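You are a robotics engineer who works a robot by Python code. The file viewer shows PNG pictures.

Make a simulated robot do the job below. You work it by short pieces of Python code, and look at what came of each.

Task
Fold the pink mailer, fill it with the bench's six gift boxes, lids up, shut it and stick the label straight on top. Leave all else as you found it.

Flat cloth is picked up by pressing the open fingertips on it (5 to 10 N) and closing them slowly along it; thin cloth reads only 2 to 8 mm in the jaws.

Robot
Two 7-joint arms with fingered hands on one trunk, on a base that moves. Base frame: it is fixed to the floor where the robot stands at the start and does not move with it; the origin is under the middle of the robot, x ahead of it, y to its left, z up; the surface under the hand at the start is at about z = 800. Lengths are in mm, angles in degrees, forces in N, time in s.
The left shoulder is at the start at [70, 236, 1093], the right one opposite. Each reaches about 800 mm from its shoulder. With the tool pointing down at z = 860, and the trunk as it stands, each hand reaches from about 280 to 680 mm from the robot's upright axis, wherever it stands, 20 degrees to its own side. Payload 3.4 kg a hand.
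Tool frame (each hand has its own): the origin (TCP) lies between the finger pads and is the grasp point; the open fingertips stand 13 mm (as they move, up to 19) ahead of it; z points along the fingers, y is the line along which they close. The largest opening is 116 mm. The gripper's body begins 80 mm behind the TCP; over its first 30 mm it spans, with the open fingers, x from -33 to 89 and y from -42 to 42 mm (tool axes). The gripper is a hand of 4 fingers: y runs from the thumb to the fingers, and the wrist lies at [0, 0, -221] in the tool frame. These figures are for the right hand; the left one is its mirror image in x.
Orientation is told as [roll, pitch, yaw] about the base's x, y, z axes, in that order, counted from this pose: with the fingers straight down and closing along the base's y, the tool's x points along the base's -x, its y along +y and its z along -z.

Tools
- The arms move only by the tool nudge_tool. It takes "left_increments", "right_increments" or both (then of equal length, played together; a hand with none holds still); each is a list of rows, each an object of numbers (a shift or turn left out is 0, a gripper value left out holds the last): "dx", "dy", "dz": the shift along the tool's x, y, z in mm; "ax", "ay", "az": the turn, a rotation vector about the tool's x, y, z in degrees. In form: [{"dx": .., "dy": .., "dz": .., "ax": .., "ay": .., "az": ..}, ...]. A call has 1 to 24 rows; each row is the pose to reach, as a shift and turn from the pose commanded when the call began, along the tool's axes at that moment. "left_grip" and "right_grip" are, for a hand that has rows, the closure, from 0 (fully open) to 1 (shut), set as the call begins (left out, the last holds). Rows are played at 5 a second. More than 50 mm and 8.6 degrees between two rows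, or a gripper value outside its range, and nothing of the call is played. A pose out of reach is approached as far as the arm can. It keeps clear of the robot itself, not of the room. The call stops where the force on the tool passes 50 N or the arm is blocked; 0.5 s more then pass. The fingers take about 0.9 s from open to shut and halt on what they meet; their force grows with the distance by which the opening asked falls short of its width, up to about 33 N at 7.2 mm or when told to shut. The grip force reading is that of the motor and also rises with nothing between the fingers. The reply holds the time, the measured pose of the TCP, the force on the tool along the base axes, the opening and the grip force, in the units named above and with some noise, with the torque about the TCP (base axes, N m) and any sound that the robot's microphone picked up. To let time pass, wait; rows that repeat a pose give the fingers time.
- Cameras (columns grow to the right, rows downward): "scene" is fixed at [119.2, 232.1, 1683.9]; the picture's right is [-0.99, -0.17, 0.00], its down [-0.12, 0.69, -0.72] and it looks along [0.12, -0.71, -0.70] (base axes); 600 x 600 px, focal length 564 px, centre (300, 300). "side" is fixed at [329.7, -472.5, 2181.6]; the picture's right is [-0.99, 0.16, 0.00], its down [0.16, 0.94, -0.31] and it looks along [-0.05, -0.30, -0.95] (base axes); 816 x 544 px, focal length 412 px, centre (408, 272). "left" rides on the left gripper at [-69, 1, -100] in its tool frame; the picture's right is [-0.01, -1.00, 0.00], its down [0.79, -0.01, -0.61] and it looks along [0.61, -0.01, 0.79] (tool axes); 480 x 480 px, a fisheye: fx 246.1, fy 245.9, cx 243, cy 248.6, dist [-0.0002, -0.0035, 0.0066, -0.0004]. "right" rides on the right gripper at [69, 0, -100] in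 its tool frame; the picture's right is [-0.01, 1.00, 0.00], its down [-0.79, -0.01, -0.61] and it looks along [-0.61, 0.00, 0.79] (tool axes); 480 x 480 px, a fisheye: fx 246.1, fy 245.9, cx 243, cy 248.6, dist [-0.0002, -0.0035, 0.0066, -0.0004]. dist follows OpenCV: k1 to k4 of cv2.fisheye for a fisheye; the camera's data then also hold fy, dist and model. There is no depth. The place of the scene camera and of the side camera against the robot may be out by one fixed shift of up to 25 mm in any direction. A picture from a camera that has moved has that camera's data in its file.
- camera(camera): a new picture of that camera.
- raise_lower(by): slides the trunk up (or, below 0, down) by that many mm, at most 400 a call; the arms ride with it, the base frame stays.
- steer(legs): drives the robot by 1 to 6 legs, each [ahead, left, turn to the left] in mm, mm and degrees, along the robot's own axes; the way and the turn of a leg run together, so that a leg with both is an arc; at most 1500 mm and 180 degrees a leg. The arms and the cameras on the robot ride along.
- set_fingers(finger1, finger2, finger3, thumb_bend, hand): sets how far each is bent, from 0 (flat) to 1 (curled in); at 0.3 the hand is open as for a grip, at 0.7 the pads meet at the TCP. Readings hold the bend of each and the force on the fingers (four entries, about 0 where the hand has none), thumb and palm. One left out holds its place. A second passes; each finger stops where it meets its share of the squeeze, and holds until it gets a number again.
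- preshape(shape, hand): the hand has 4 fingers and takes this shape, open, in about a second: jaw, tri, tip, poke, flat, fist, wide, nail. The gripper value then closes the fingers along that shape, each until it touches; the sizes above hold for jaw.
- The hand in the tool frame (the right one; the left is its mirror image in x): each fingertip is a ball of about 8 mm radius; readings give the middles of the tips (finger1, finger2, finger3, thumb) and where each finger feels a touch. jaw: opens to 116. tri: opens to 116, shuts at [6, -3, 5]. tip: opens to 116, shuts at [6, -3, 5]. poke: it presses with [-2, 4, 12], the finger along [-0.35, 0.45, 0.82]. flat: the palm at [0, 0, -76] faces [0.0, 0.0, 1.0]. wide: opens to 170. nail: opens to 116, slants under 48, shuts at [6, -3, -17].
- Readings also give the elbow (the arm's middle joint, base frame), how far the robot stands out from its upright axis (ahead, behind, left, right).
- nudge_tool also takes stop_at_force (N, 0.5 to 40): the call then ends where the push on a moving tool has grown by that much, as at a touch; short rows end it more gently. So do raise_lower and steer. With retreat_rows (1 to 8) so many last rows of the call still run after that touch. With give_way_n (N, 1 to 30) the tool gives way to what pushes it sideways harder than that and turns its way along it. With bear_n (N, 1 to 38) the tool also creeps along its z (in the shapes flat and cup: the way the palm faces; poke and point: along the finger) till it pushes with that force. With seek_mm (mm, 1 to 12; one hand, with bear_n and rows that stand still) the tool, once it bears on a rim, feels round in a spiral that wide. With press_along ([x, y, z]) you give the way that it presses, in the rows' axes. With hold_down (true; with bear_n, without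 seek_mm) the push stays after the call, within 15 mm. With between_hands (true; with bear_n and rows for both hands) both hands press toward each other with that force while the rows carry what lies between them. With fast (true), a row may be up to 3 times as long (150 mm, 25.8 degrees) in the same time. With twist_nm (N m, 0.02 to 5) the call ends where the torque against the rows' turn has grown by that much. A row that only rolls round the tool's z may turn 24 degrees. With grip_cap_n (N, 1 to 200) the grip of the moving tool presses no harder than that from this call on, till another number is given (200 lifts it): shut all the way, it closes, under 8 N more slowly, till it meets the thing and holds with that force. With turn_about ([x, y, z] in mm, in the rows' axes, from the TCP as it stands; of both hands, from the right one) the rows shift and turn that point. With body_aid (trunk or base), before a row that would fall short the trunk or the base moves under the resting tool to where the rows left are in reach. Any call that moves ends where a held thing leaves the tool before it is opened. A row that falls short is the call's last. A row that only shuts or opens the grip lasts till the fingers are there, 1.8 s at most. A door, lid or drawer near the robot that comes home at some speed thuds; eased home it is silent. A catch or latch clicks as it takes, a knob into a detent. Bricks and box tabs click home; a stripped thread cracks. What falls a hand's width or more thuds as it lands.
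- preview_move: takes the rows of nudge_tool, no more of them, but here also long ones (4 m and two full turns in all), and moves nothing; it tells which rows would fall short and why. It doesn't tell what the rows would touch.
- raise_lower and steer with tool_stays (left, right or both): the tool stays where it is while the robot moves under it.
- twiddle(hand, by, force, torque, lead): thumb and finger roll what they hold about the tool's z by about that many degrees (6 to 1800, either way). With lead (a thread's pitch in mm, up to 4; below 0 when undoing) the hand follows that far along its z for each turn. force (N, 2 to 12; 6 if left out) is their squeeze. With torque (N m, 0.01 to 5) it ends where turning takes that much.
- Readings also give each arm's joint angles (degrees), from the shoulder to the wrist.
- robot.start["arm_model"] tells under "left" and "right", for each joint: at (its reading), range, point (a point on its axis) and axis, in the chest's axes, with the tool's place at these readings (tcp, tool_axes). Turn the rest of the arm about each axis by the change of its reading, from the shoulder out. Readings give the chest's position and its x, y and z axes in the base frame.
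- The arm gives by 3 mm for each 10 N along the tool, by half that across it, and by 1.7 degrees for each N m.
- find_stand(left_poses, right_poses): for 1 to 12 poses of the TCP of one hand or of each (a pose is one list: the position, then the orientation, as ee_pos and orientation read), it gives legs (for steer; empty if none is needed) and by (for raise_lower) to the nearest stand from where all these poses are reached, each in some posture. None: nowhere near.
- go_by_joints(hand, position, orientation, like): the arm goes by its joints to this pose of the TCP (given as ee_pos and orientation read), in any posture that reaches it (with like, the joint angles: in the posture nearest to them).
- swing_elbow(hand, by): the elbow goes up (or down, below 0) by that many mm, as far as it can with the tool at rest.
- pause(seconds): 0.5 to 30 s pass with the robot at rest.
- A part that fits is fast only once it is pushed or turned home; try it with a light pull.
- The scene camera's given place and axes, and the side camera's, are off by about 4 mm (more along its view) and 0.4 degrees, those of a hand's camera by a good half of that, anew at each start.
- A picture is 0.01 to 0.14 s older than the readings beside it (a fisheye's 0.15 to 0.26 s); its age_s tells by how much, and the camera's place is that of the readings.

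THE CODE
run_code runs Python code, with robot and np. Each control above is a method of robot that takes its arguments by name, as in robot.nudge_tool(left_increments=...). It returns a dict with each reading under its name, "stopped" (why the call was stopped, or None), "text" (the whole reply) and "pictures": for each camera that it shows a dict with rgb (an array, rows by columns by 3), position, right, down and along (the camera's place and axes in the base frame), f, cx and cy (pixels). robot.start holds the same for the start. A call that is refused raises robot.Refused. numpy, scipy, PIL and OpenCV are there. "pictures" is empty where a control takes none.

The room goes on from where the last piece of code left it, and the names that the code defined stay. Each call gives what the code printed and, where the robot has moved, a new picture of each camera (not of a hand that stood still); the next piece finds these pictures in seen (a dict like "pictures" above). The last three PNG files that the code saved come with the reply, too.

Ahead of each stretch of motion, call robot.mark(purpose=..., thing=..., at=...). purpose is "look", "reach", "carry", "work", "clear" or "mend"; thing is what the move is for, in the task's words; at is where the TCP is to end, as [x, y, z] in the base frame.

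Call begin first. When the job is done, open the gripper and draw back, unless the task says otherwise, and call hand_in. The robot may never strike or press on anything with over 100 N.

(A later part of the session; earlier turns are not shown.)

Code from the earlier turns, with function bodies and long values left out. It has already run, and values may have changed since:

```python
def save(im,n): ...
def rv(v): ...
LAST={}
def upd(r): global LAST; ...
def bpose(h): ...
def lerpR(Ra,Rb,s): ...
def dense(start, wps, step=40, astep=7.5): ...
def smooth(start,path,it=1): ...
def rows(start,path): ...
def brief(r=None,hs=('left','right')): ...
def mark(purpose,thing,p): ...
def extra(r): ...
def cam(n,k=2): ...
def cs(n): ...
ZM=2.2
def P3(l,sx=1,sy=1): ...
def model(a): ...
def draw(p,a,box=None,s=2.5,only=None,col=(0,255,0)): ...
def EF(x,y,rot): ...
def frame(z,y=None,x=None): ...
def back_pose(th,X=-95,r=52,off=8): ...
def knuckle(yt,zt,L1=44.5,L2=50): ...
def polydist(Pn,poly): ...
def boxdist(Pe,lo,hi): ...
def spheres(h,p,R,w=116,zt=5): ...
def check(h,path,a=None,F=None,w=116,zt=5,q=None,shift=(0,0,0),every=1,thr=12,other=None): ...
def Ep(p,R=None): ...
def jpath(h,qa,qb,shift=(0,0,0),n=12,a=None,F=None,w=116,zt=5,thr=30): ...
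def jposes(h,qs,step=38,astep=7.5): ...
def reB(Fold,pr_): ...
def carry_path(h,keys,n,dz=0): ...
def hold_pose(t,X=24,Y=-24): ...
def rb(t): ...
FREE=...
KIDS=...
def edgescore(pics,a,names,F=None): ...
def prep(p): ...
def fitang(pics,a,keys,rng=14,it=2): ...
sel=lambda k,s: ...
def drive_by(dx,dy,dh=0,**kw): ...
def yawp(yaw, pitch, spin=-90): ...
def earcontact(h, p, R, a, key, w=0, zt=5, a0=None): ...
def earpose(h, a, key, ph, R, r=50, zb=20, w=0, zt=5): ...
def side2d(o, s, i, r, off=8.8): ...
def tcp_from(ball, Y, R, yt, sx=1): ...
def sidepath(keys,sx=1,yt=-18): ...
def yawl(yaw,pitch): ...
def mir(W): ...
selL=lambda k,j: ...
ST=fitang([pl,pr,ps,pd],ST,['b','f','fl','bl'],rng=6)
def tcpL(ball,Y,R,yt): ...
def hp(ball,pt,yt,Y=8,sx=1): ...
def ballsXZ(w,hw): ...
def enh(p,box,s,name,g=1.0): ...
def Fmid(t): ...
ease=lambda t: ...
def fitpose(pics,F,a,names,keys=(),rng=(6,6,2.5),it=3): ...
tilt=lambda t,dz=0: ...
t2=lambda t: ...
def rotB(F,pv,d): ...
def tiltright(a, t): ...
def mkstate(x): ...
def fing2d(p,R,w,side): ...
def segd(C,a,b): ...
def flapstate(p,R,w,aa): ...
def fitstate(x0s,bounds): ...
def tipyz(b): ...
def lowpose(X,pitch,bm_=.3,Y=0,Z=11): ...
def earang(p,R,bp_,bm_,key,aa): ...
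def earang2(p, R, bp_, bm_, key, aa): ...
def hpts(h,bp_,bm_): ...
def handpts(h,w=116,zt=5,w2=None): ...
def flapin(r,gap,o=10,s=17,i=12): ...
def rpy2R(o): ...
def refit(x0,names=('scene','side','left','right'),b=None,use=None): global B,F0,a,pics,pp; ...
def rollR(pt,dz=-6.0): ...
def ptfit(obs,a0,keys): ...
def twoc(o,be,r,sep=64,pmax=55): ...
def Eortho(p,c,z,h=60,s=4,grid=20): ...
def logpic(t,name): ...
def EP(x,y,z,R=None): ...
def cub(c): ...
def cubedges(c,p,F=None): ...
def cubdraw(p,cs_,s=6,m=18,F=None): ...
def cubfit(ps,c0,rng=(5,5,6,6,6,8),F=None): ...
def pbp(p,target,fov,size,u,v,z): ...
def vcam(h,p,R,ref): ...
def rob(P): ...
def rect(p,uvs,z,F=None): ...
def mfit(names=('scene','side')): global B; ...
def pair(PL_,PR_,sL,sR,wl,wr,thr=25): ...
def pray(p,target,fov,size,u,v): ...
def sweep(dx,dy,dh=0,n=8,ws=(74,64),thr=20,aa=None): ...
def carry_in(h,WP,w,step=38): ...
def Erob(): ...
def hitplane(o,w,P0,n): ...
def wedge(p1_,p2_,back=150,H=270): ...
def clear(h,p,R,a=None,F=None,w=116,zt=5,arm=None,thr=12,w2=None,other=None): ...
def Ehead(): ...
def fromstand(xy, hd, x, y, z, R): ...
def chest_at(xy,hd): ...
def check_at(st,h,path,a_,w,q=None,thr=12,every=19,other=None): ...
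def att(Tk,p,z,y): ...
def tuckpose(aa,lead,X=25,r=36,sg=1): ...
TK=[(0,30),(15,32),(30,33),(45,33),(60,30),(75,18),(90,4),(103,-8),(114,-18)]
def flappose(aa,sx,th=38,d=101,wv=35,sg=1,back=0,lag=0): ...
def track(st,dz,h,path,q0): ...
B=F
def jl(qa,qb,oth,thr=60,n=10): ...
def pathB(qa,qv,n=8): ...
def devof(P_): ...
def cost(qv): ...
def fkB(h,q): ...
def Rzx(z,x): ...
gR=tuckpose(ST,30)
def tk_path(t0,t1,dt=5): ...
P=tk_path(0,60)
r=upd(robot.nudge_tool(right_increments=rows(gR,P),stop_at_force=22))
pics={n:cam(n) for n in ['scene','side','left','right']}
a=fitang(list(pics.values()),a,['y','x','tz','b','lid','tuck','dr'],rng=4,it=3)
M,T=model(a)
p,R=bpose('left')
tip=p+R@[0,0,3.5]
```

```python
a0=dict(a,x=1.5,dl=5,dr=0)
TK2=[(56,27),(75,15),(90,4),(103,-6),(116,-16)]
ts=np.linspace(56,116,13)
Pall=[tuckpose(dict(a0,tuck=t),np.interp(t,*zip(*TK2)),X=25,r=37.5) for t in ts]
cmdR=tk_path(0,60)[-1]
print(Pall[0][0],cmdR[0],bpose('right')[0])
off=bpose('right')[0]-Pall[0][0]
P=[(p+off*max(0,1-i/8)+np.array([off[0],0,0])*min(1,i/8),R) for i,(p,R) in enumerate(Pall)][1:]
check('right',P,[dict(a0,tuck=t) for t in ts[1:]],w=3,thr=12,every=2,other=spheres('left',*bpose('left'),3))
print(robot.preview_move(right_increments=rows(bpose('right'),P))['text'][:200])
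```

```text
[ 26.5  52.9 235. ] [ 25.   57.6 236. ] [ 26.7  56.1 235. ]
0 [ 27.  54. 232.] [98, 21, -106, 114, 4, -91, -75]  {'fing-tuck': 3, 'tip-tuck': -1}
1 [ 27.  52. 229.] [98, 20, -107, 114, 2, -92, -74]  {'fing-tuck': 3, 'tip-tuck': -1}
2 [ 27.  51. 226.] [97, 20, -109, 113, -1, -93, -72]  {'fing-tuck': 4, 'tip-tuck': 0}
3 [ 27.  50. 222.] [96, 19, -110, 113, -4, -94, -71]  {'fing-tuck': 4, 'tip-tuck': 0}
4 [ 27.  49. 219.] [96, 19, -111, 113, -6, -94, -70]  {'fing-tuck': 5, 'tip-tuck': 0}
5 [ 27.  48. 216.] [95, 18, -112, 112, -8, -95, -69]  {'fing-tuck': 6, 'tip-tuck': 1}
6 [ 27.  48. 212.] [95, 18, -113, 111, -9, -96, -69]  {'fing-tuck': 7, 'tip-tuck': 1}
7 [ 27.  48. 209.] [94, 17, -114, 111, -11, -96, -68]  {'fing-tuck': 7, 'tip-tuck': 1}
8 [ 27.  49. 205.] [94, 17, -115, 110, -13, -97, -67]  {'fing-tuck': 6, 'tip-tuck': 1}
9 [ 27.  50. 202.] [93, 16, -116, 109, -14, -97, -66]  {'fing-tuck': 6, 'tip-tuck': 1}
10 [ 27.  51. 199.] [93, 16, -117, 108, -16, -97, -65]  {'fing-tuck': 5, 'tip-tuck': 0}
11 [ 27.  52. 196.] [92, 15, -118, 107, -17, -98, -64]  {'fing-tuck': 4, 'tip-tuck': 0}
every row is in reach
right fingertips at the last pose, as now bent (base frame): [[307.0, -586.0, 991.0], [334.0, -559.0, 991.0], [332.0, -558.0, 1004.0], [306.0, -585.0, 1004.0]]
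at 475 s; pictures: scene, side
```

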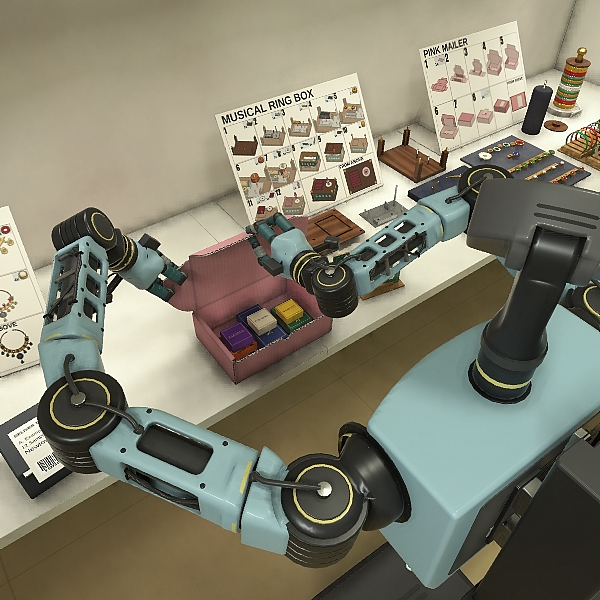

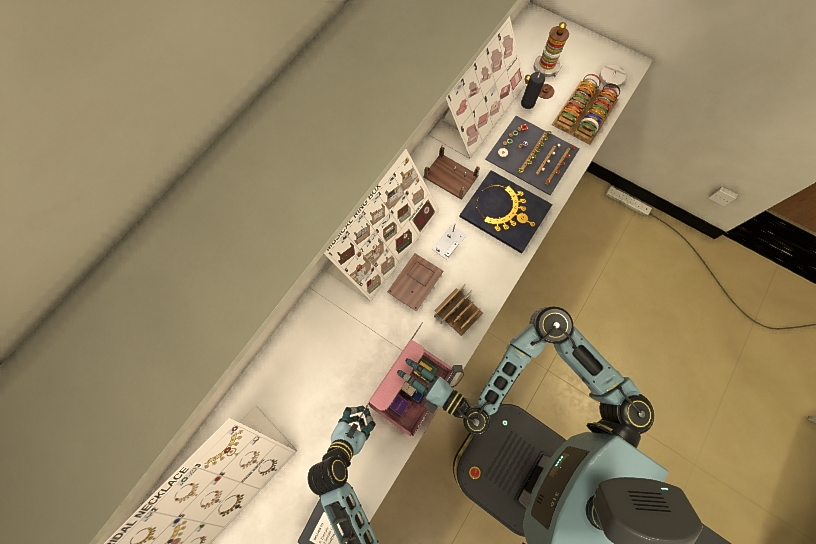

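```python
Pall=[tuckpose(dict(a0,tuck=t),np.interp(t,*zip(*TK2)),X=25,r=35.5) for t in ts]
off=bpose('right')[0]-Pall[0][0]; print(off)
P=[(p+off,R) for i,(p,R) in enumerate(Pall)][1:]
mark('work','pink mailer: fold the tuck flap',P[-1][0])
r=upd(robot.nudge_tool(right_increments=rows(bpose('right'),P),stop_at_force=22)); extra(r); brief(r); cmdR=P[-1]
for h in ('left','right'): print(LAST[h+'_fingertips'],np.array(LAST[h+'_torque'])@B.R)
pics={n:cam(n) for n in ['scene','side','left','right']}
a=fitang(list(pics.values()),dict(a0,tuck=112),['y','tz','b','lid','tuck','dr'],rng=7,it=3)
save(draw(pics['right'],a,(60,0,480,380),2.2),'a.png'); save(draw(pics['left'],a,(40,0,440,380),2.2),'b.png'); save(draw(pics['scene'],a,(140,180,360,400),4),'c.png')
```

```text
[0.2 1.4 1. ]
  >> left_touch: [[-18.8, 1.5, 5.1], [18.9, 2.0, 3.8], [19.9, -1.4, 3.3], [-18.0, -1.2, 2.9]]
  >> right_touch: [[19.8, 1.8, 4.0], [-19.2, 2.0, 3.7], [-19.1, -0.9, 3.8], [18.9, -0.7, 3.1]]
left p [-144.    89.5  173.7] z [0.58, 0.14, -0.8] x [0.81, 0.05, 0.59] F [-1.6  1.9  0.3] w 1.2 gf 25.5 ff [22.1, 22.2, 23.5, 0.1, 22.8, 0.0] q [97, 41, -90, 67, 122, -73, -151]
right p [ 26.3  55.1 200.9] z [-0.01, 0.97, 0.24] x [1.0, 0.01, -0.0] F [ 1.7 -2.   7.1] w 2.6 gf 24.6 ff [23.5, 18.3, 27.6, 0.0, 21.6, 0.0] q [93, 15, -118, 106, -17, -98, -64]
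[[-19.1, 7.8, 4.7], [19.2, 6.8, 3.6], [19.5, -5.8, 3.8], [-18.8, -5.3, 2.7]] [-0.  0.  0.]
[[18.5, 7.0, 3.7], [-19.1, 6.8, 3.9], [-19.4, -5.7, 3.9], [19.2, -5.4, 3.4]] [0.1 0.2 0.1]
{'y': 20.5, 'tz': 0.5, 'b': 87.0, 'lid': 6.0, 'tuck': 109.5, 'dr': -3.5}
at 478 s; pictures: scene, right, side, a.png, b.png, c.png
```

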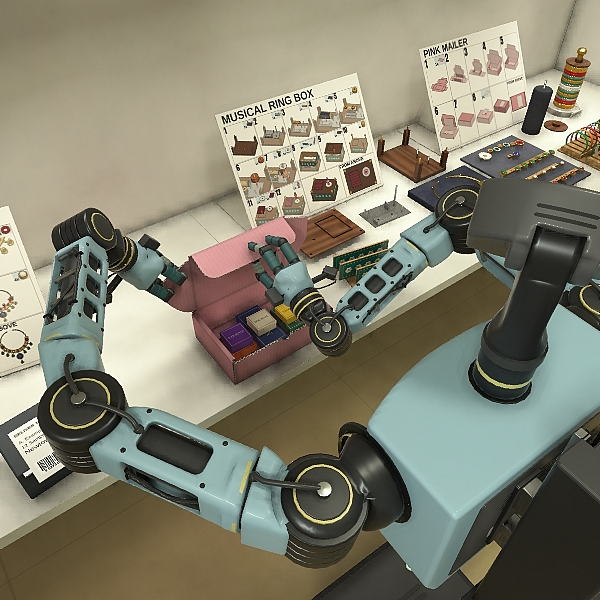

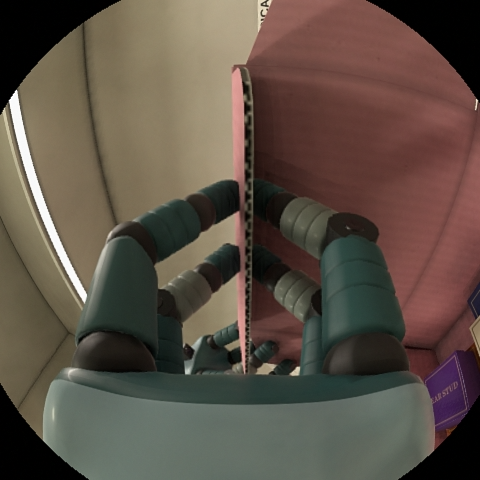

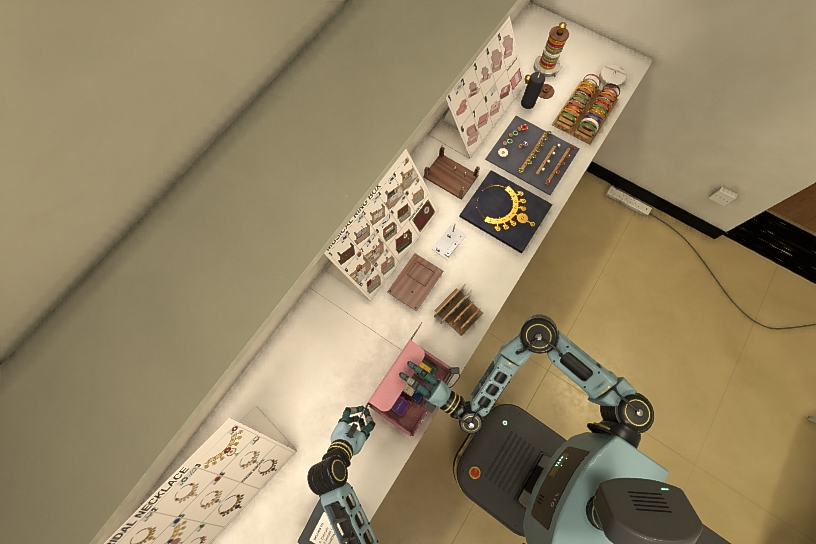

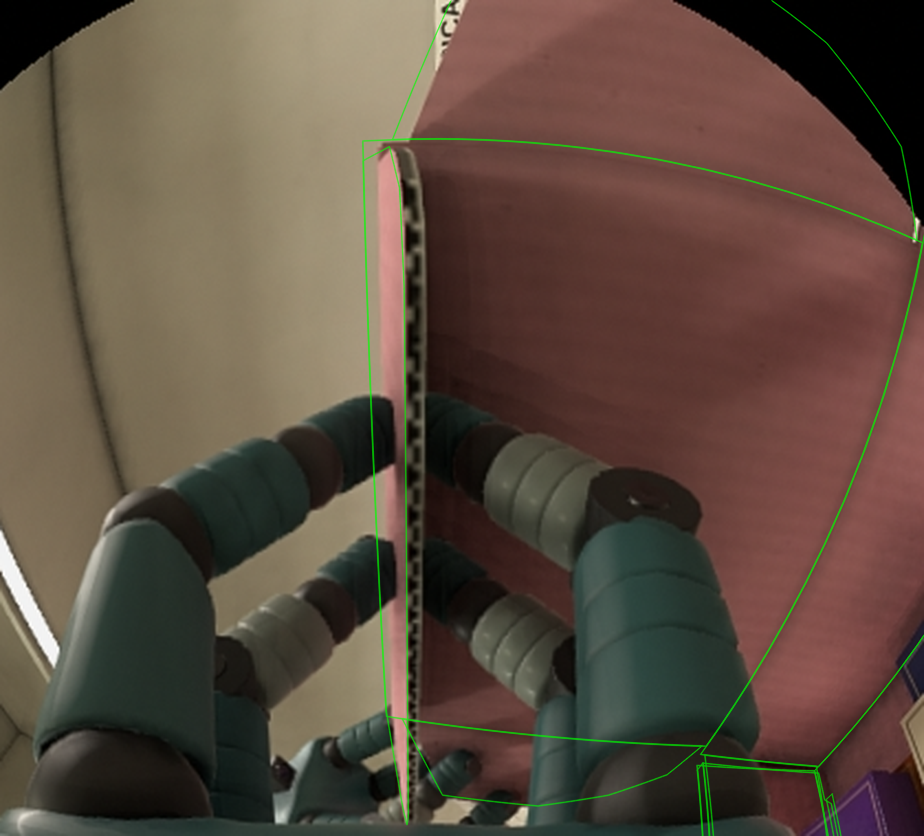

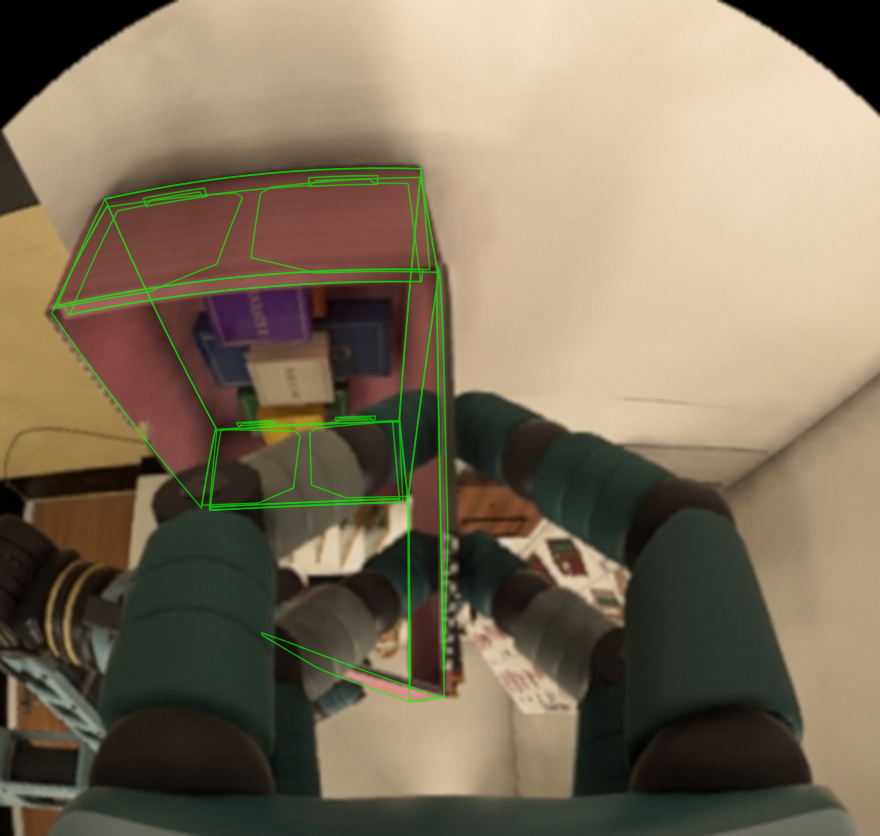

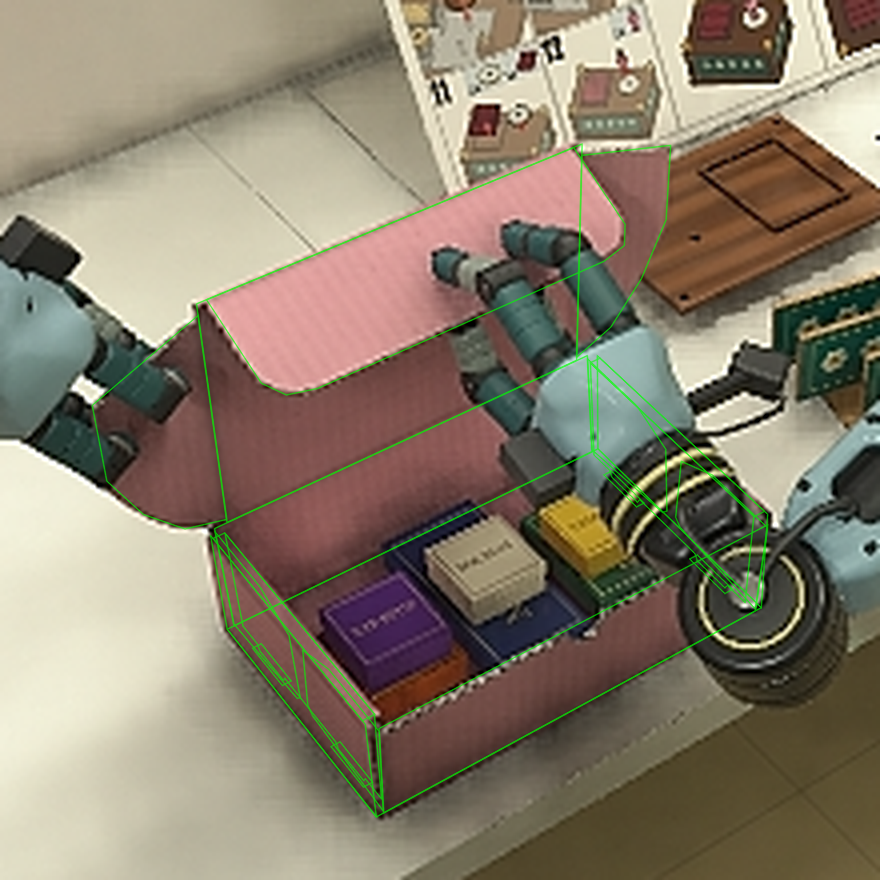

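```python
a1=dict(a,tuck=53,dr=0,dl=5,x=1.5)
sR=bpose('right')
preR=flappose(a1,1,th=36,lag=-12,back=62); print(preR[0],preR[1].round(2))
Rh=lerpR(sR[1],preR[1],0.08)
W=[(np.array([27,40,218.]),lerpR(sR[1],preR[1],0.04)),(np.array([38,14,236.]),lerpR(sR[1],preR[1],0.12)),(np.array([85,-2,246.]),lerpR(sR[1],preR[1],0.35)),(np.array([150,20,246.]),lerpR(sR[1],preR[1],0.68)),(np.array([183,58,236.]),lerpR(sR[1],preR[1],0.92)),preR]
P=smooth(sR,dense(sR,W,26,7.5),1); print(len(P))
check('right',P,a1,w=40,thr=15,other=spheres('left',*bpose('left'),3))
```

```text
[179.5  77.2 223.5] [[ 0.8 -0.1 -0.6]
 [ 0.  -1.   0.2]
 [-0.6 -0.2 -0.8]]
17
0 [ 28.  41. 216.] [95, 18, -115, 113, -13, -97, -66]  {'fing-tuck': 2, 'tip-tuck': -5}
1 [ 32.  27. 227.] [97, 22, -112, 119, -9, -96, -67]  {'fing-tuck': 14, 'tip-tuck': 3}
2 [ 41.  16. 235.] [99, 25, -110, 124, -5, -95, -68]  {'tip-tuck': 14}
3 [ 54.   9. 239.] [100, 32, -107, 129, 3, -90, -70]  {}
4 [ 69.   3. 243.] [102, 39, -103, 133, 11, -83, -71]  {}
5 [ 84.   0. 245.] [104, 46, -100, 135, 21, -76, -75]  {}
6 [ 98.   2. 246.] [106, 51, -98, 135, 31, -69, -79]  {}
7 [111.   7. 246.] [107, 56, -96, 133, 41, -62, -85]  {}
8 [124.  11. 246.] [109, 59, -95, 130, 53, -57, -93]  {}
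9 [137.  16. 246.] [109, 61, -94, 125, 65, -54, -102]  {}
10 [149.  21. 245.] [109, 62, -92, 120, 78, -53, -112]  {}
11 [158.  30. 244.] [108, 61, -91, 114, 88, -54, -121]  {}
12 [166.  39. 241.] [106, 60, -90, 106, 97, -57, -129]  {}
13 [175.  48. 238.] [104, 57, -88, 98, 105, -61, -136]  {}
14 [181.  58. 235.] [103, 54, -87, 90, 111, -65, -142]  {}
15 [181.  68. 230.] [102, 50, -86, 83, 115, -68, -146]  {}
16 [180.  77. 223.] [100, 46, -86, 76, 118, -72, -149]  {}
at 478 s; pictures: none, as the robot has not moved
```

```python
mark('reach','pink mailer: right dust flap',preR[0])
r=upd(robot.nudge_tool(right_increments=rows(cmdR,[(sR[0]+[0,0,3],sR[1])]+P),right_grip=1-40/116)); extra(r); brief(r)
pics={n:cam(n) for n in ['scene','side','left','right']}
a=fitang(list(pics.values()),a1,['y','tz','b','lid','tuck','dr'],rng=7,it=3)
save(draw(pics['right'],a,(40,0,440,380),2.2),'a.png'); save(draw(pics['left'],a,(40,0,440,380),2.2),'b.png'); save(draw(pics['scene'],a,(140,180,360,400),4),'c.png')
```

```text
>> left_touch: [[-19.3, 2.3, 3.4], [18.2, 1.6, 3.8], [18.2, -1.9, 3.0], [-18.0, -1.1, 2.6]]
left p [-143.3   88.4  175.7] z [0.58, 0.13, -0.81] x [0.81, 0.05, 0.59] F [0.3 0.7 0.5] w 1.3 gf 24.6 ff [22.7, 23.0, 24.0, 0.0, 22.2, 0.0] q [97, 41, -90, 67, 122, -73, -151]
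right p [180.4  78.1 225.6] z [-0.58, 0.25, -0.78] x [0.81, 0.04, -0.59] F [-0.1 -0.5  0.3] w 39.8 gf 0.1 ff [0.0, 0.0, 0.1, 0.0, 0.1, 0.0] q [102, 47, -89, 78, 119, -70, -149]
{'y': 18.5, 'tz': 0.5, 'b': 85.0, 'lid': 7.0, 'tuck': 52.0, 'dr': -2.0}
at 483 s; pictures: scene, right, side, a.png, b.png, c.png
```

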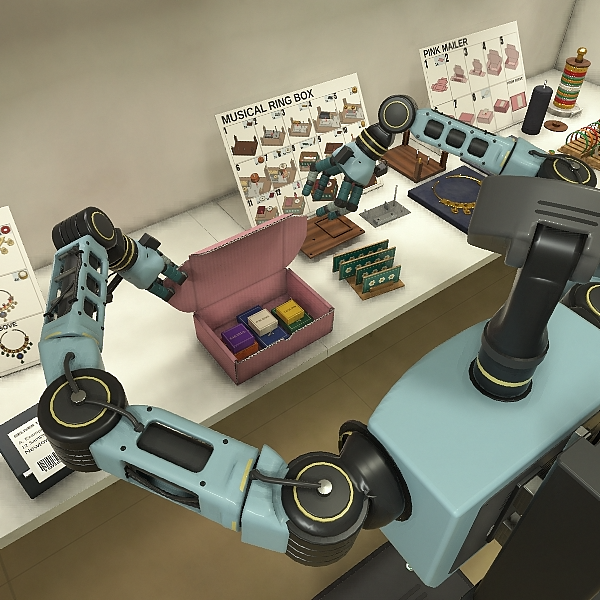

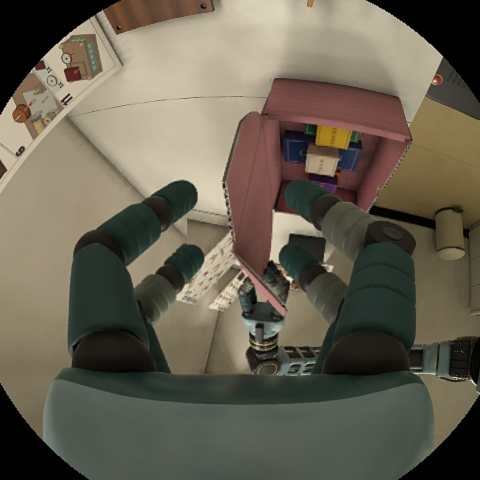

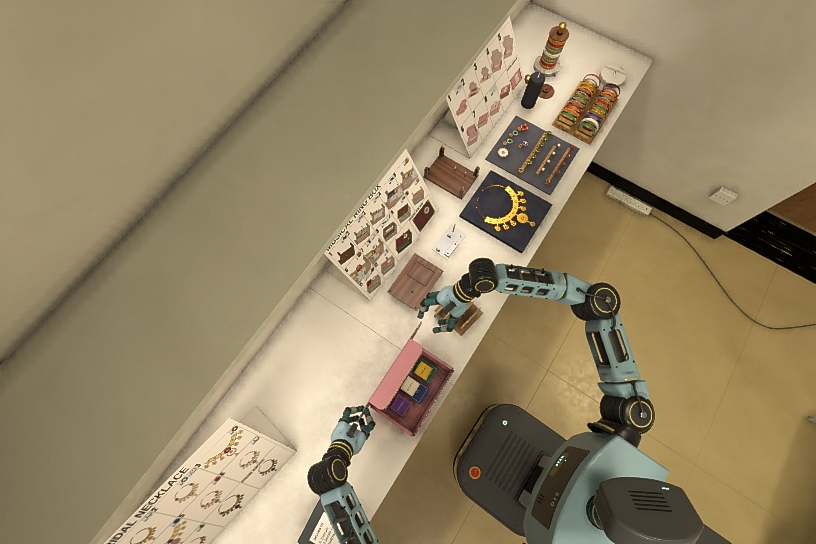

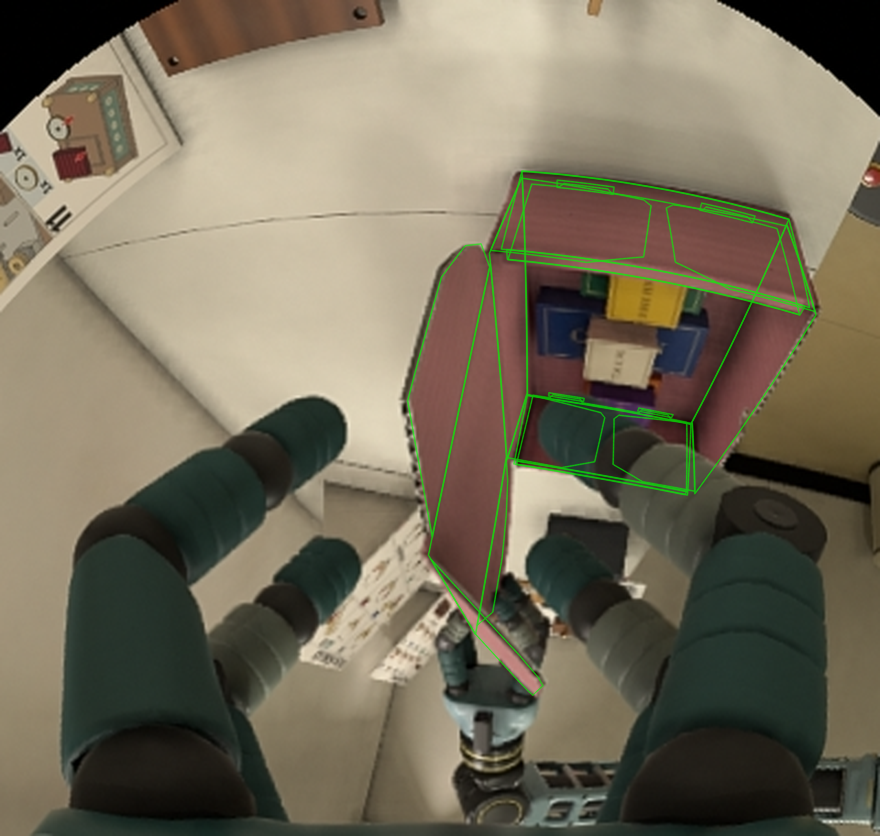

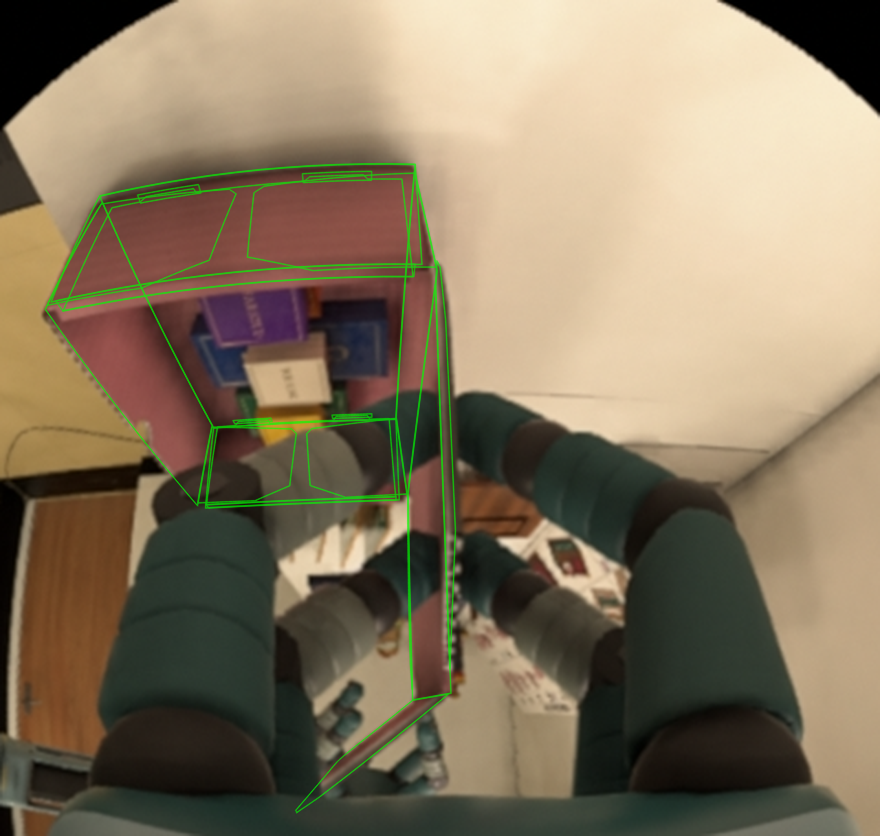

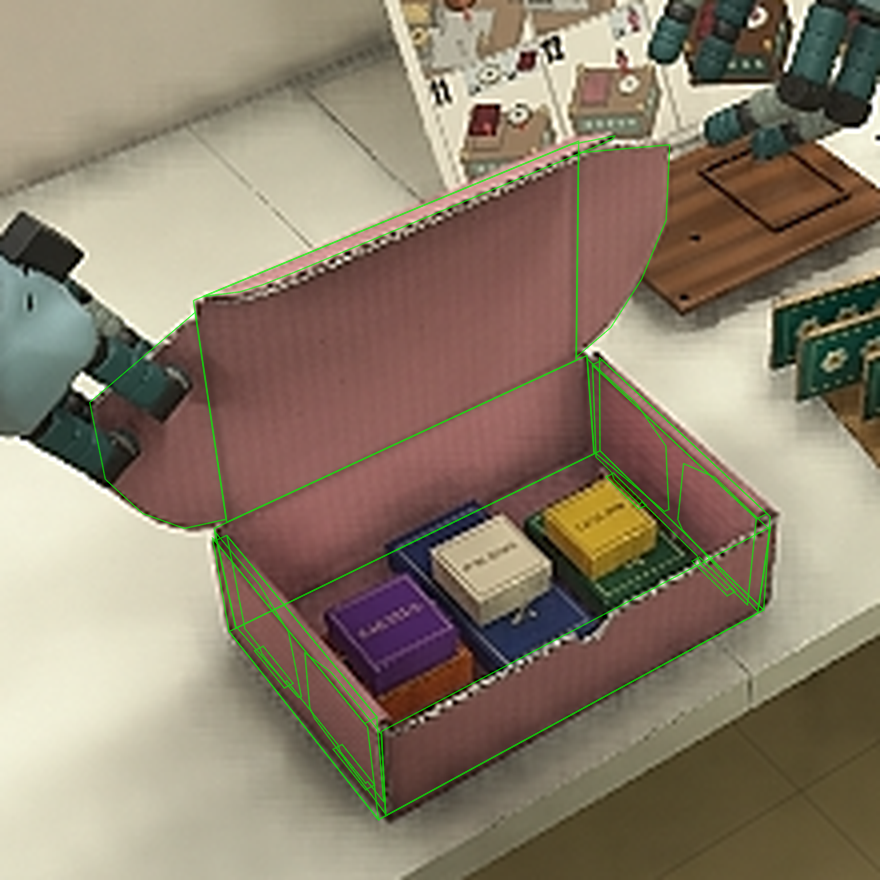

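```python
for nm in (['left'],['right'],['left','right'],['scene','side']):
    print(nm,end=' '); fitang([pics[n] for n in nm],a,['x','y','tz'],rng=4,it=2)
a2=dict(a,x=0.5,dr=0)
sR=bpose('right'); gRf=flappose(a2,1,th=36,lag=-12,wv=37,d=101.5); print(gRf[0])
P=dense(sR,[gRf],14,6); check('right',P,a2,w=40,thr=10,every=2)
p,R=bpose('left'); tip=p+R@[0,0,3.7]; print('left tip in flap frame',(np.linalg.inv(model(dict(a2,dl=5))[1]['dl'])@np.r_[tip,1]).round(1))
```

```text
['left'] {'x': 1.0, 'y': 19.0, 'tz': 0.5}
['right'] {'x': 8.5, 'y': 19.0, 'tz': 1.5}
['left', 'right'] {'x': 3.0, 'y': 19.0, 'tz': 1.0}
['scene', 'side'] {'x': 5.0, 'y': 17.0, 'tz': 0.5}
[144.7  94.5 175.6]
0 [173.  81. 216.] [101, 46, -89, 76, 119, -69, -149]  {}
2 [159.  88. 196.] [99, 43, -90, 75, 118, -67, -149]  {}
4 [145.  94. 176.] [97, 41, -91, 73, 118, -65, -150]  {}
left tip in flap frame [-141.3  244.5    3.3    1. ]
at 483 s; pictures: none, as the robot has not moved
```

```python
a2=dict(a,x=1.5,y=19,tz=0.5,dr=0,dl=5)
gRf=flappose(a2,1,th=36,lag=-12,wv=36,d=102); gRf=(gRf[0]+[0,-1,0],gRf[1])
P=dense(sR,[gRf],14,6)
mark('reach','pink mailer: right dust flap',gRf[0])
r=upd(robot.nudge_tool(right_increments=rows(preR,P))); extra(r); brief(r,['right'])
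if not r['stopped']:
    r=upd(robot.nudge_tool(right_increments=[{'dx':0}]*2,right_grip=1,grip_cap_n=25)); extra(r); brief(r)
pics={n:cam(n) for n in ['scene','side','left','right']}
a=fitang(list(pics.values()),a2,['y','tz','b','lid','tuck'],rng=4,it=3)
save(draw(pics['right'],a,(40,0,440,380),2.2),'a.png'); save(draw(pics['left'],a,(40,0,440,380),2.2),'b.png'); save(draw(pics['scene'],a,(140,180,360,400),4),'c.png')
```

```text
>> left_touch: [[-19.7, 1.6, 3.6], [19.0, 2.5, 4.1], [19.2, -1.2, 3.6], [-17.5, -0.5, 3.5]]
right p [142.8  94.4 176.4] z [-0.58, 0.24, -0.78] x [0.81, 0.03, -0.58] F [-0.2 -0.1  0.1] w 39.8 gf 0.1 ff [0.0, 0.0, 0.0, 0.1, 0.0, 0.0] q [97, 41, -89, 74, 116, -65, -148]
  >> left_touch: [[-19.4, 1.6, 3.6], [18.9, 1.4, 4.4], [18.9, -0.4, 4.0], [-18.4, -0.1, 3.1]]
  >> right_touch: [[19.7, -0.6, 3.8], [-18.4, -1.0, 4.3], [-18.8, -4.8, 3.4], [18.4, -4.0, 3.3]]
left p [-143.3   88.3  175.9] z [0.58, 0.14, -0.81] x [0.81, 0.05, 0.59] F [ 0.5  0.5 -0.3] w 0.9 gf 24.9 ff [21.8, 23.6, 24.5, 0.0, 21.0, 0.0] q [97, 41, -90, 68, 122, -73, -151]
right p [142.4  93.6 177. ] z [-0.58, 0.24, -0.78] x [0.81, 0.03, -0.58] F [-1.1 -0.1 -0.1] w 3.6 gf 24.5 ff [23.1, 21.0, 20.5, 0.0, 23.2, 0.0] q [97, 41, -89, 74, 116, -65, -148]
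{'y': 19.0, 'tz': 1.5, 'b': 85.0, 'lid': 7.0, 'tuck': 53.5}
at 486 s; pictures: scene, right, side, a.png, b.png, c.png
```

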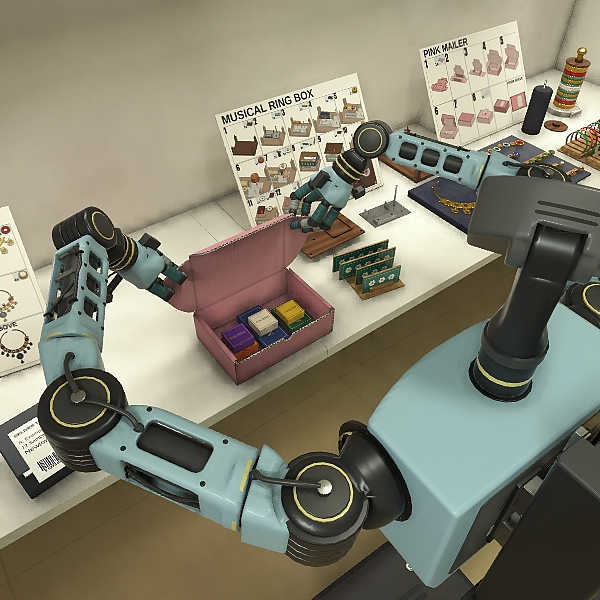

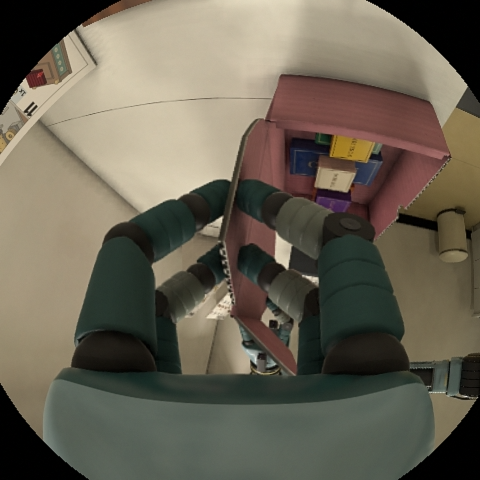

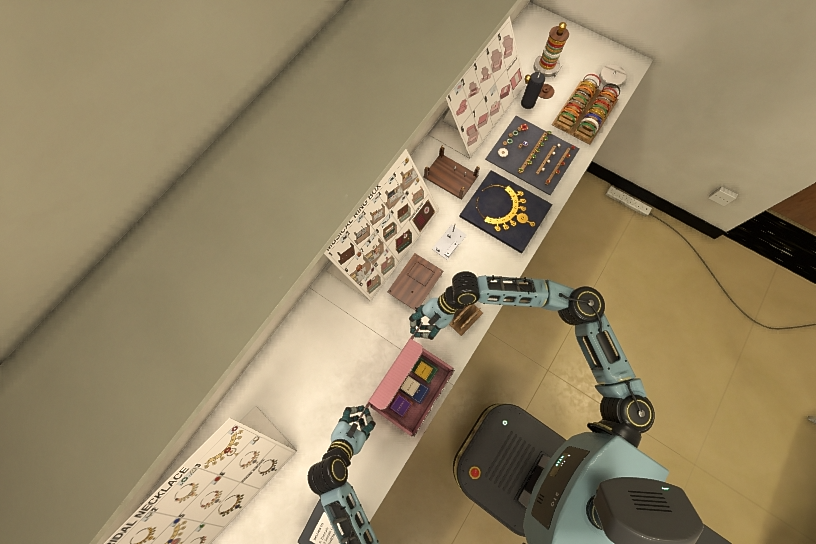

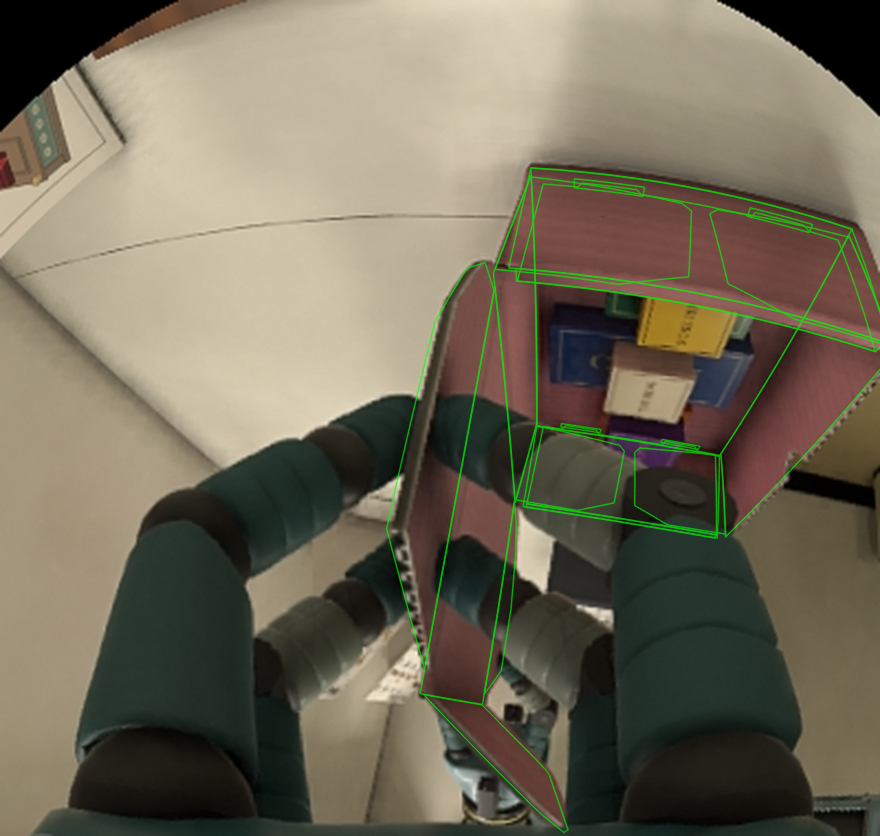

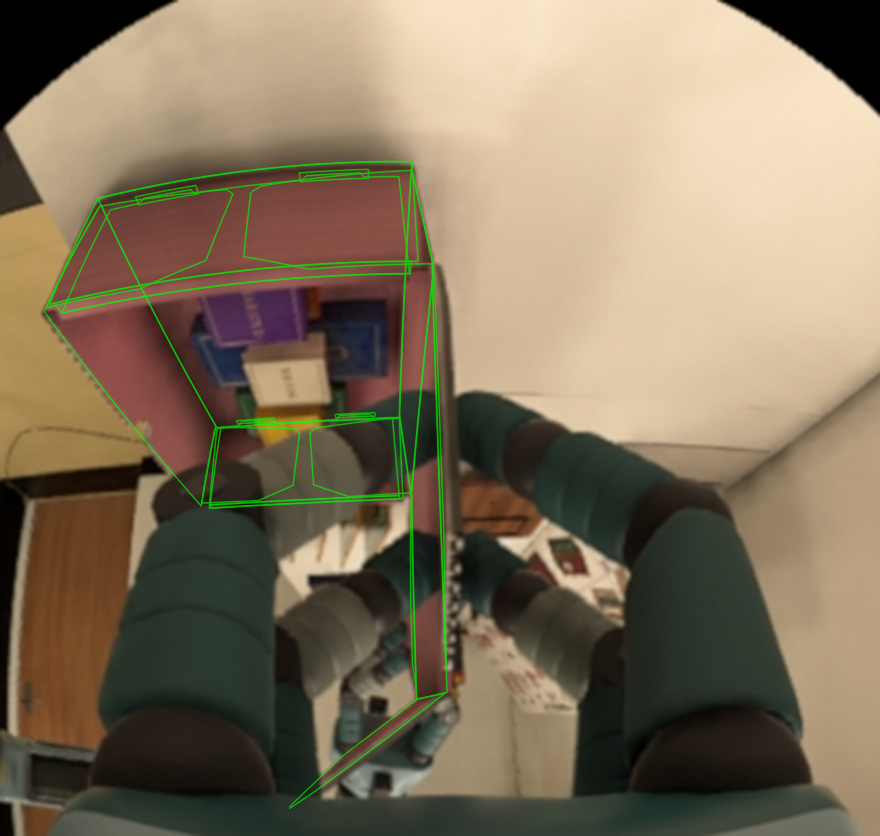

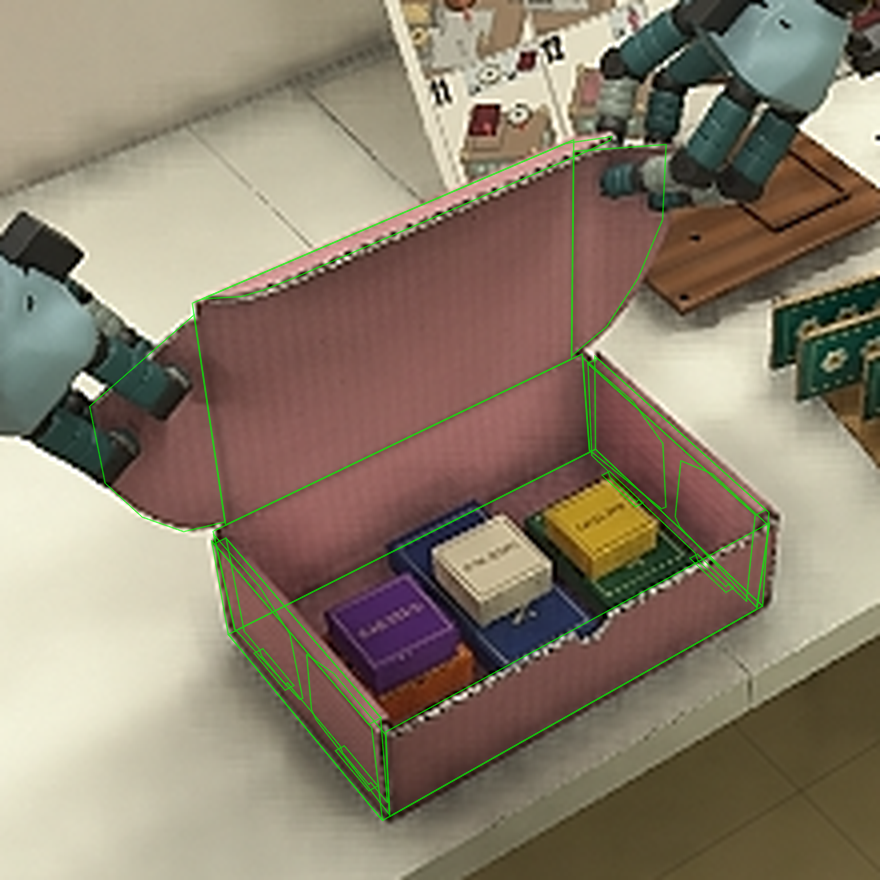

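```python
a3=dict(a,x=1.5,y=19,tz=0.6,b=85,lid=7,tuck=52,dl=5,dr=2)
def attach(h,aa,pose_=None):
    p,R=pose_ or bpose(h); T=model(aa)[1]['dl' if h=='left' else 'dr']; Rl=T[:3,:3].T@R
    tips=np.array(LAST[h+'_fingertips']).mean(0); c=T[:3,:3].T@(p+R@tips-T[:3,3]); return dict(c=c,Rl=Rl,tips=tips)
AT={h:attach(h,a3) for h in ('left','right')}
for h in AT: print(h,AT[h]['c'].round(1),AT[h]['tips'].round(1),AT[h]['Rl'].round(2).tolist())
def fpose(h,aa,dlag=0):
    T=model(aa)[1]['dl' if h=='left' else 'dr']; A=AT[h]
    R=T[:3,:3]@A['Rl']@rv([dlag,0,0]); c=A['c'].copy()
    return (T[:3,:3]@c+T[:3,3]-R@A['tips'],R)
for h in AT:
    for dl_ in (0,10): print(h,dl_,(AT[h]['Rl']@rv([dl_,0,0]))[:,2].round(2))
```

```text
left [-141.6  244.5    4.3] [0.3 0.8 4.1] [[0.81, 0.02, 0.58], [0.58, -0.05, -0.81], [0.01, 1.0, -0.05]]
right [139.9 246.6   0.3] [-0.1 -2.7  3.4] [[0.81, -0.09, -0.58], [-0.59, -0.18, -0.79], [-0.03, 0.98, -0.19]]
left 0 [ 0.6 -0.8 -0.1]
left 10 [ 0.6 -0.8 -0.2]
right 0 [-0.6 -0.8 -0.2]
right 10 [-0.6 -0.8 -0.4]
at 486 s; pictures: none, as the robot has not moved
```

```python
print(ZM)
for h,k in (('left','dl'),('right','dr')):
    vs=np.arange(-10,15,0.5); e=[abs(attach(h,dict(a3,**{k:v}))['c'][2]-ZM) for v in vs]; a3[k]=float(vs[int(np.argmin(e))])
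AT={h:attach(h,a3) for h in ('left','right')}; print(a3['dl'],a3['dr'],[AT[h]['c'].round(1) for h in AT],[AT[h]['Rl'][:,2].round(2) for h in AT])
lead0={h:np.degrees(np.arcsin(-AT[h]['Rl'][2,2])) for h in AT}; print(lead0)
def plan(seq):
    out={'left':[],'right':[]}; As=[]
    for s,fl,b,l,ld in seq:
        aa=dict(a3,b=b,lid=l,dl=a3['dl']+(fl-a3['dl'])*s,dr=a3['dr']+(fl-a3['dr'])*s); As.append(aa)
        for h in out: out[h].append(fpose(h,aa,(ld-lead0[h])*min(1,s*4)))
    return out,As
seq=[(s,92,85,7,np.interp(s,[0,0.5,1],[12,12,0])) for s in np.linspace(0,1,8)[1:]]+[(1,92,b,l,0) for b,l in ((87,15),(89,25),(90,34),(90,40),(90,46),(90,50),(90,54))]
PP,As=plan(seq)
for h,o in (('left','right'),('right','left')):
    print(h); check(h,PP[h],As,w=3,thr=14)
pair(PP['left'],PP['right'],bpose('left'),bpose('right'),3,3,thr=50)
```

```text
2.2
8.0 -1.0 [array([-141.7,  244.5,    2.4]), array([139.9, 246.6,   2.1])] [array([ 0.6, -0.8, -0. ]), array([-0.6, -0.8, -0.2])]
{'left': np.float64(1.2049093557862764), 'right': np.float64(12.983039989377447)}
left
0 [-141.   80.  176.] [100, 51, -93, 88, 109, -59, -126]  {'fing-dl': 5, 'tip-dl': -1}
1 [-137.   72.  175.] [103, 54, -97, 101, 89, -54, -97]  {'tip-lid': 14, 'fing-dl': 4, 'tip-dl': -1}
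2 [-132.   66.  175.] [105, 52, -98, 107, 77, -57, -74]  {'tip-lid': 14, 'fing-dl': 4, 'tip-dl': -1}
3 [-126.   61.  175.] [106, 49, -98, 109, 71, -63, -57]  {'tip-lid': 14, 'fing-dl': 5, 'tip-dl': -1}
4 [-119.   57.  175.] [106, 46, -98, 109, 69, -68, -43]  {'fing-dl': 6, 'tip-dl': -1}
5 [-111.   55.  175.] [106, 42, -98, 108, 67, -72, -30]  {'tip-lid': 14, 'knuck-tuck': 14, 'fing-dl': 6, 'tip-dl': -1}
6 [-103.   54.  175.] [106, 38, -98, 106, 66, -77, -18]  {'tip-lid': 12, 'knuck-tuck': 8, 'fing-dl': 6, 'tip-dl': -1}
7 [-103.   35.  166.] [104, 42, -100, 119, 51, -77, -6]  {'tip-lid': 12, 'knuck-tuck': 8, 'fing-dl': 6, 'tip-dl': -1}
8 [-103.   14.  151.] [100, 44, -106, 129, 30, -82, 6]  {'tip-lid': 12, 'knuck-tuck': 8, 'fing-dl': 6, 'tip-dl': -1}
9 [-103.   -0.  136.] [96, 43, -112, 133, 11, -87, 14]  {'tip-lid': 12, 'knuck-tuck': 8, 'fing-dl': 6, 'tip-dl': -1}
10 [-102.   -7.  126.] [93, 41, -117, 133, 0, -91, 18]  {'tip-lid': 12, 'knuck-tuck': 8, 'fing-dl': 6, 'tip-dl': -1}
11 [-102.  -12.  116.] [90, 39, -121, 132, -11, -96, 22]  {'tip-lid': 12, 'knuck-tuck': 8, 'fing-dl': 6, 'tip-dl': -1}
12 [-102.  -15.  108.] [88, 37, -124, 130, -17, -98, 24]  {'knuck-f': 11, 'tip-fl': 13, 'tip-lid': 12, 'knuck-tuck': 8, 'fing-dl': 6, 'tip-dl': -1, 'fing-ol': 11, 'tip-ol': 10, 'fing-sl': 11, 'tip-sl': 10, 'fing-il': 13, 'tip-il': 11}
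13 [-102.  -17.  101.] [85, 35, -126, 127, -23, -101, 27]  {'knuck-f': 1, 'fing-f': 11, 'fing-fl': 7, 'tip-fl': 5, 'tip-lid': 12, 'knuck-tuck': 8, 'fing-dl': 6, 'tip-dl': -1, 'fing-ol': 3, 'tip-ol': 3, 'fing-sl': 3, 'tip-sl': 3, 'fing-il': 7, 'tip-il': 4}
right
0 [141.  85. 177.] [99, 46, -93, 86, 108, -57, -128]  {'tip-lid': 12, 'fing-dr': 2, 'tip-dr': -2}
1 [138.  77. 176.] [103, 48, -96, 95, 96, -53, -103]  {'tip-lid': 12, 'fing-dr': 2, 'tip-dr': -2}
2 [132.  71. 176.] [105, 47, -99, 102, 83, -55, -78]  {'tip-lid': 12, 'fing-dr': 2, 'tip-dr': -2}
3 [126.  65. 176.] [107, 44, -100, 105, 75, -60, -58]  {'tip-lid': 12, 'fing-dr': 3, 'tip-dr': -2}
4 [119.  61. 176.] [107, 41, -100, 105, 71, -65, -42]  {'tip-lid': 12, 'fing-dr': 3, 'tip-dr': -2}
5 [111.  59. 176.] [108, 36, -100, 104, 69, -70, -27]  {'tip-lid': 11, 'knuck-tuck': 9, 'fing-dr': 4, 'tip-dr': -2}
6 [102.  59. 176.] [107, 32, -99, 102, 68, -75, -14]  {'tip-lid': 9, 'knuck-tuck': 3, 'body-tuck': 13, 'fing-dr': 4, 'tip-dr': -2}
7 [102.  39. 168.] [106, 35, -102, 115, 53, -76, -1]  {'tip-lid': 9, 'knuck-tuck': 3, 'body-tuck': 13, 'fing-dr': 4, 'tip-dr': -2}
8 [103.  17. 154.] [103, 37, -107, 125, 32, -81, 12]  {'tip-lid': 9, 'knuck-tuck': 3, 'body-tuck': 13, 'fing-dr': 4, 'tip-dr': -2}
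9 [103.   3. 139.] [99, 35, -114, 130, 14, -87, 21]  {'tip-lid': 9, 'knuck-tuck': 3, 'body-tuck': 13, 'fing-dr': 4, 'tip-dr': -2}
10 [103.  -4. 129.] [96, 33, -118, 130, 4, -92, 25]  {'tip-lid': 9, 'knuck-tuck': 3, 'body-tuck': 13, 'fing-dr': 4, 'tip-dr': -2}
11 [103.  -9. 119.] [93, 31, -123, 129, -6, -97, 29]  {'tip-lid': 9, 'knuck-tuck': 3, 'body-tuck': 13, 'fing-dr': 4, 'tip-dr': -2}
12 [103. -12. 111.] [91, 29, -125, 127, -12, -100, 31]  {'tip-lid': 9, 'knuck-tuck': 3, 'body-tuck': 13, 'fing-dr': 4, 'tip-dr': -2, 'fing-or': 12, 'tip-or': 13, 'fing-sr': 12, 'tip-sr': 12, 'fing-ir': 13, 'tip-ir': 12}
13 [103. -15. 104.] [89, 27, -128, 124, -17, -103, 33]  {'knuck-f': 6, 'fing-f': 14, 'fing-fr': 7, 'tip-fr': 8, 'tip-lid': 9, 'knuck-tuck': 3, 'body-tuck': 13, 'fing-dr': 4, 'tip-dr': -2, 'knuck-or': 13, 'fing-or': 4, 'tip-or': 6, 'knuck-sr': 13, 'fing-sr': 4, 'tip-sr': 5, 'fing-ir': 6, 'tip-ir': 5}
hand-hand {}
at 486 s; pictures: none, as the robot has not moved
```

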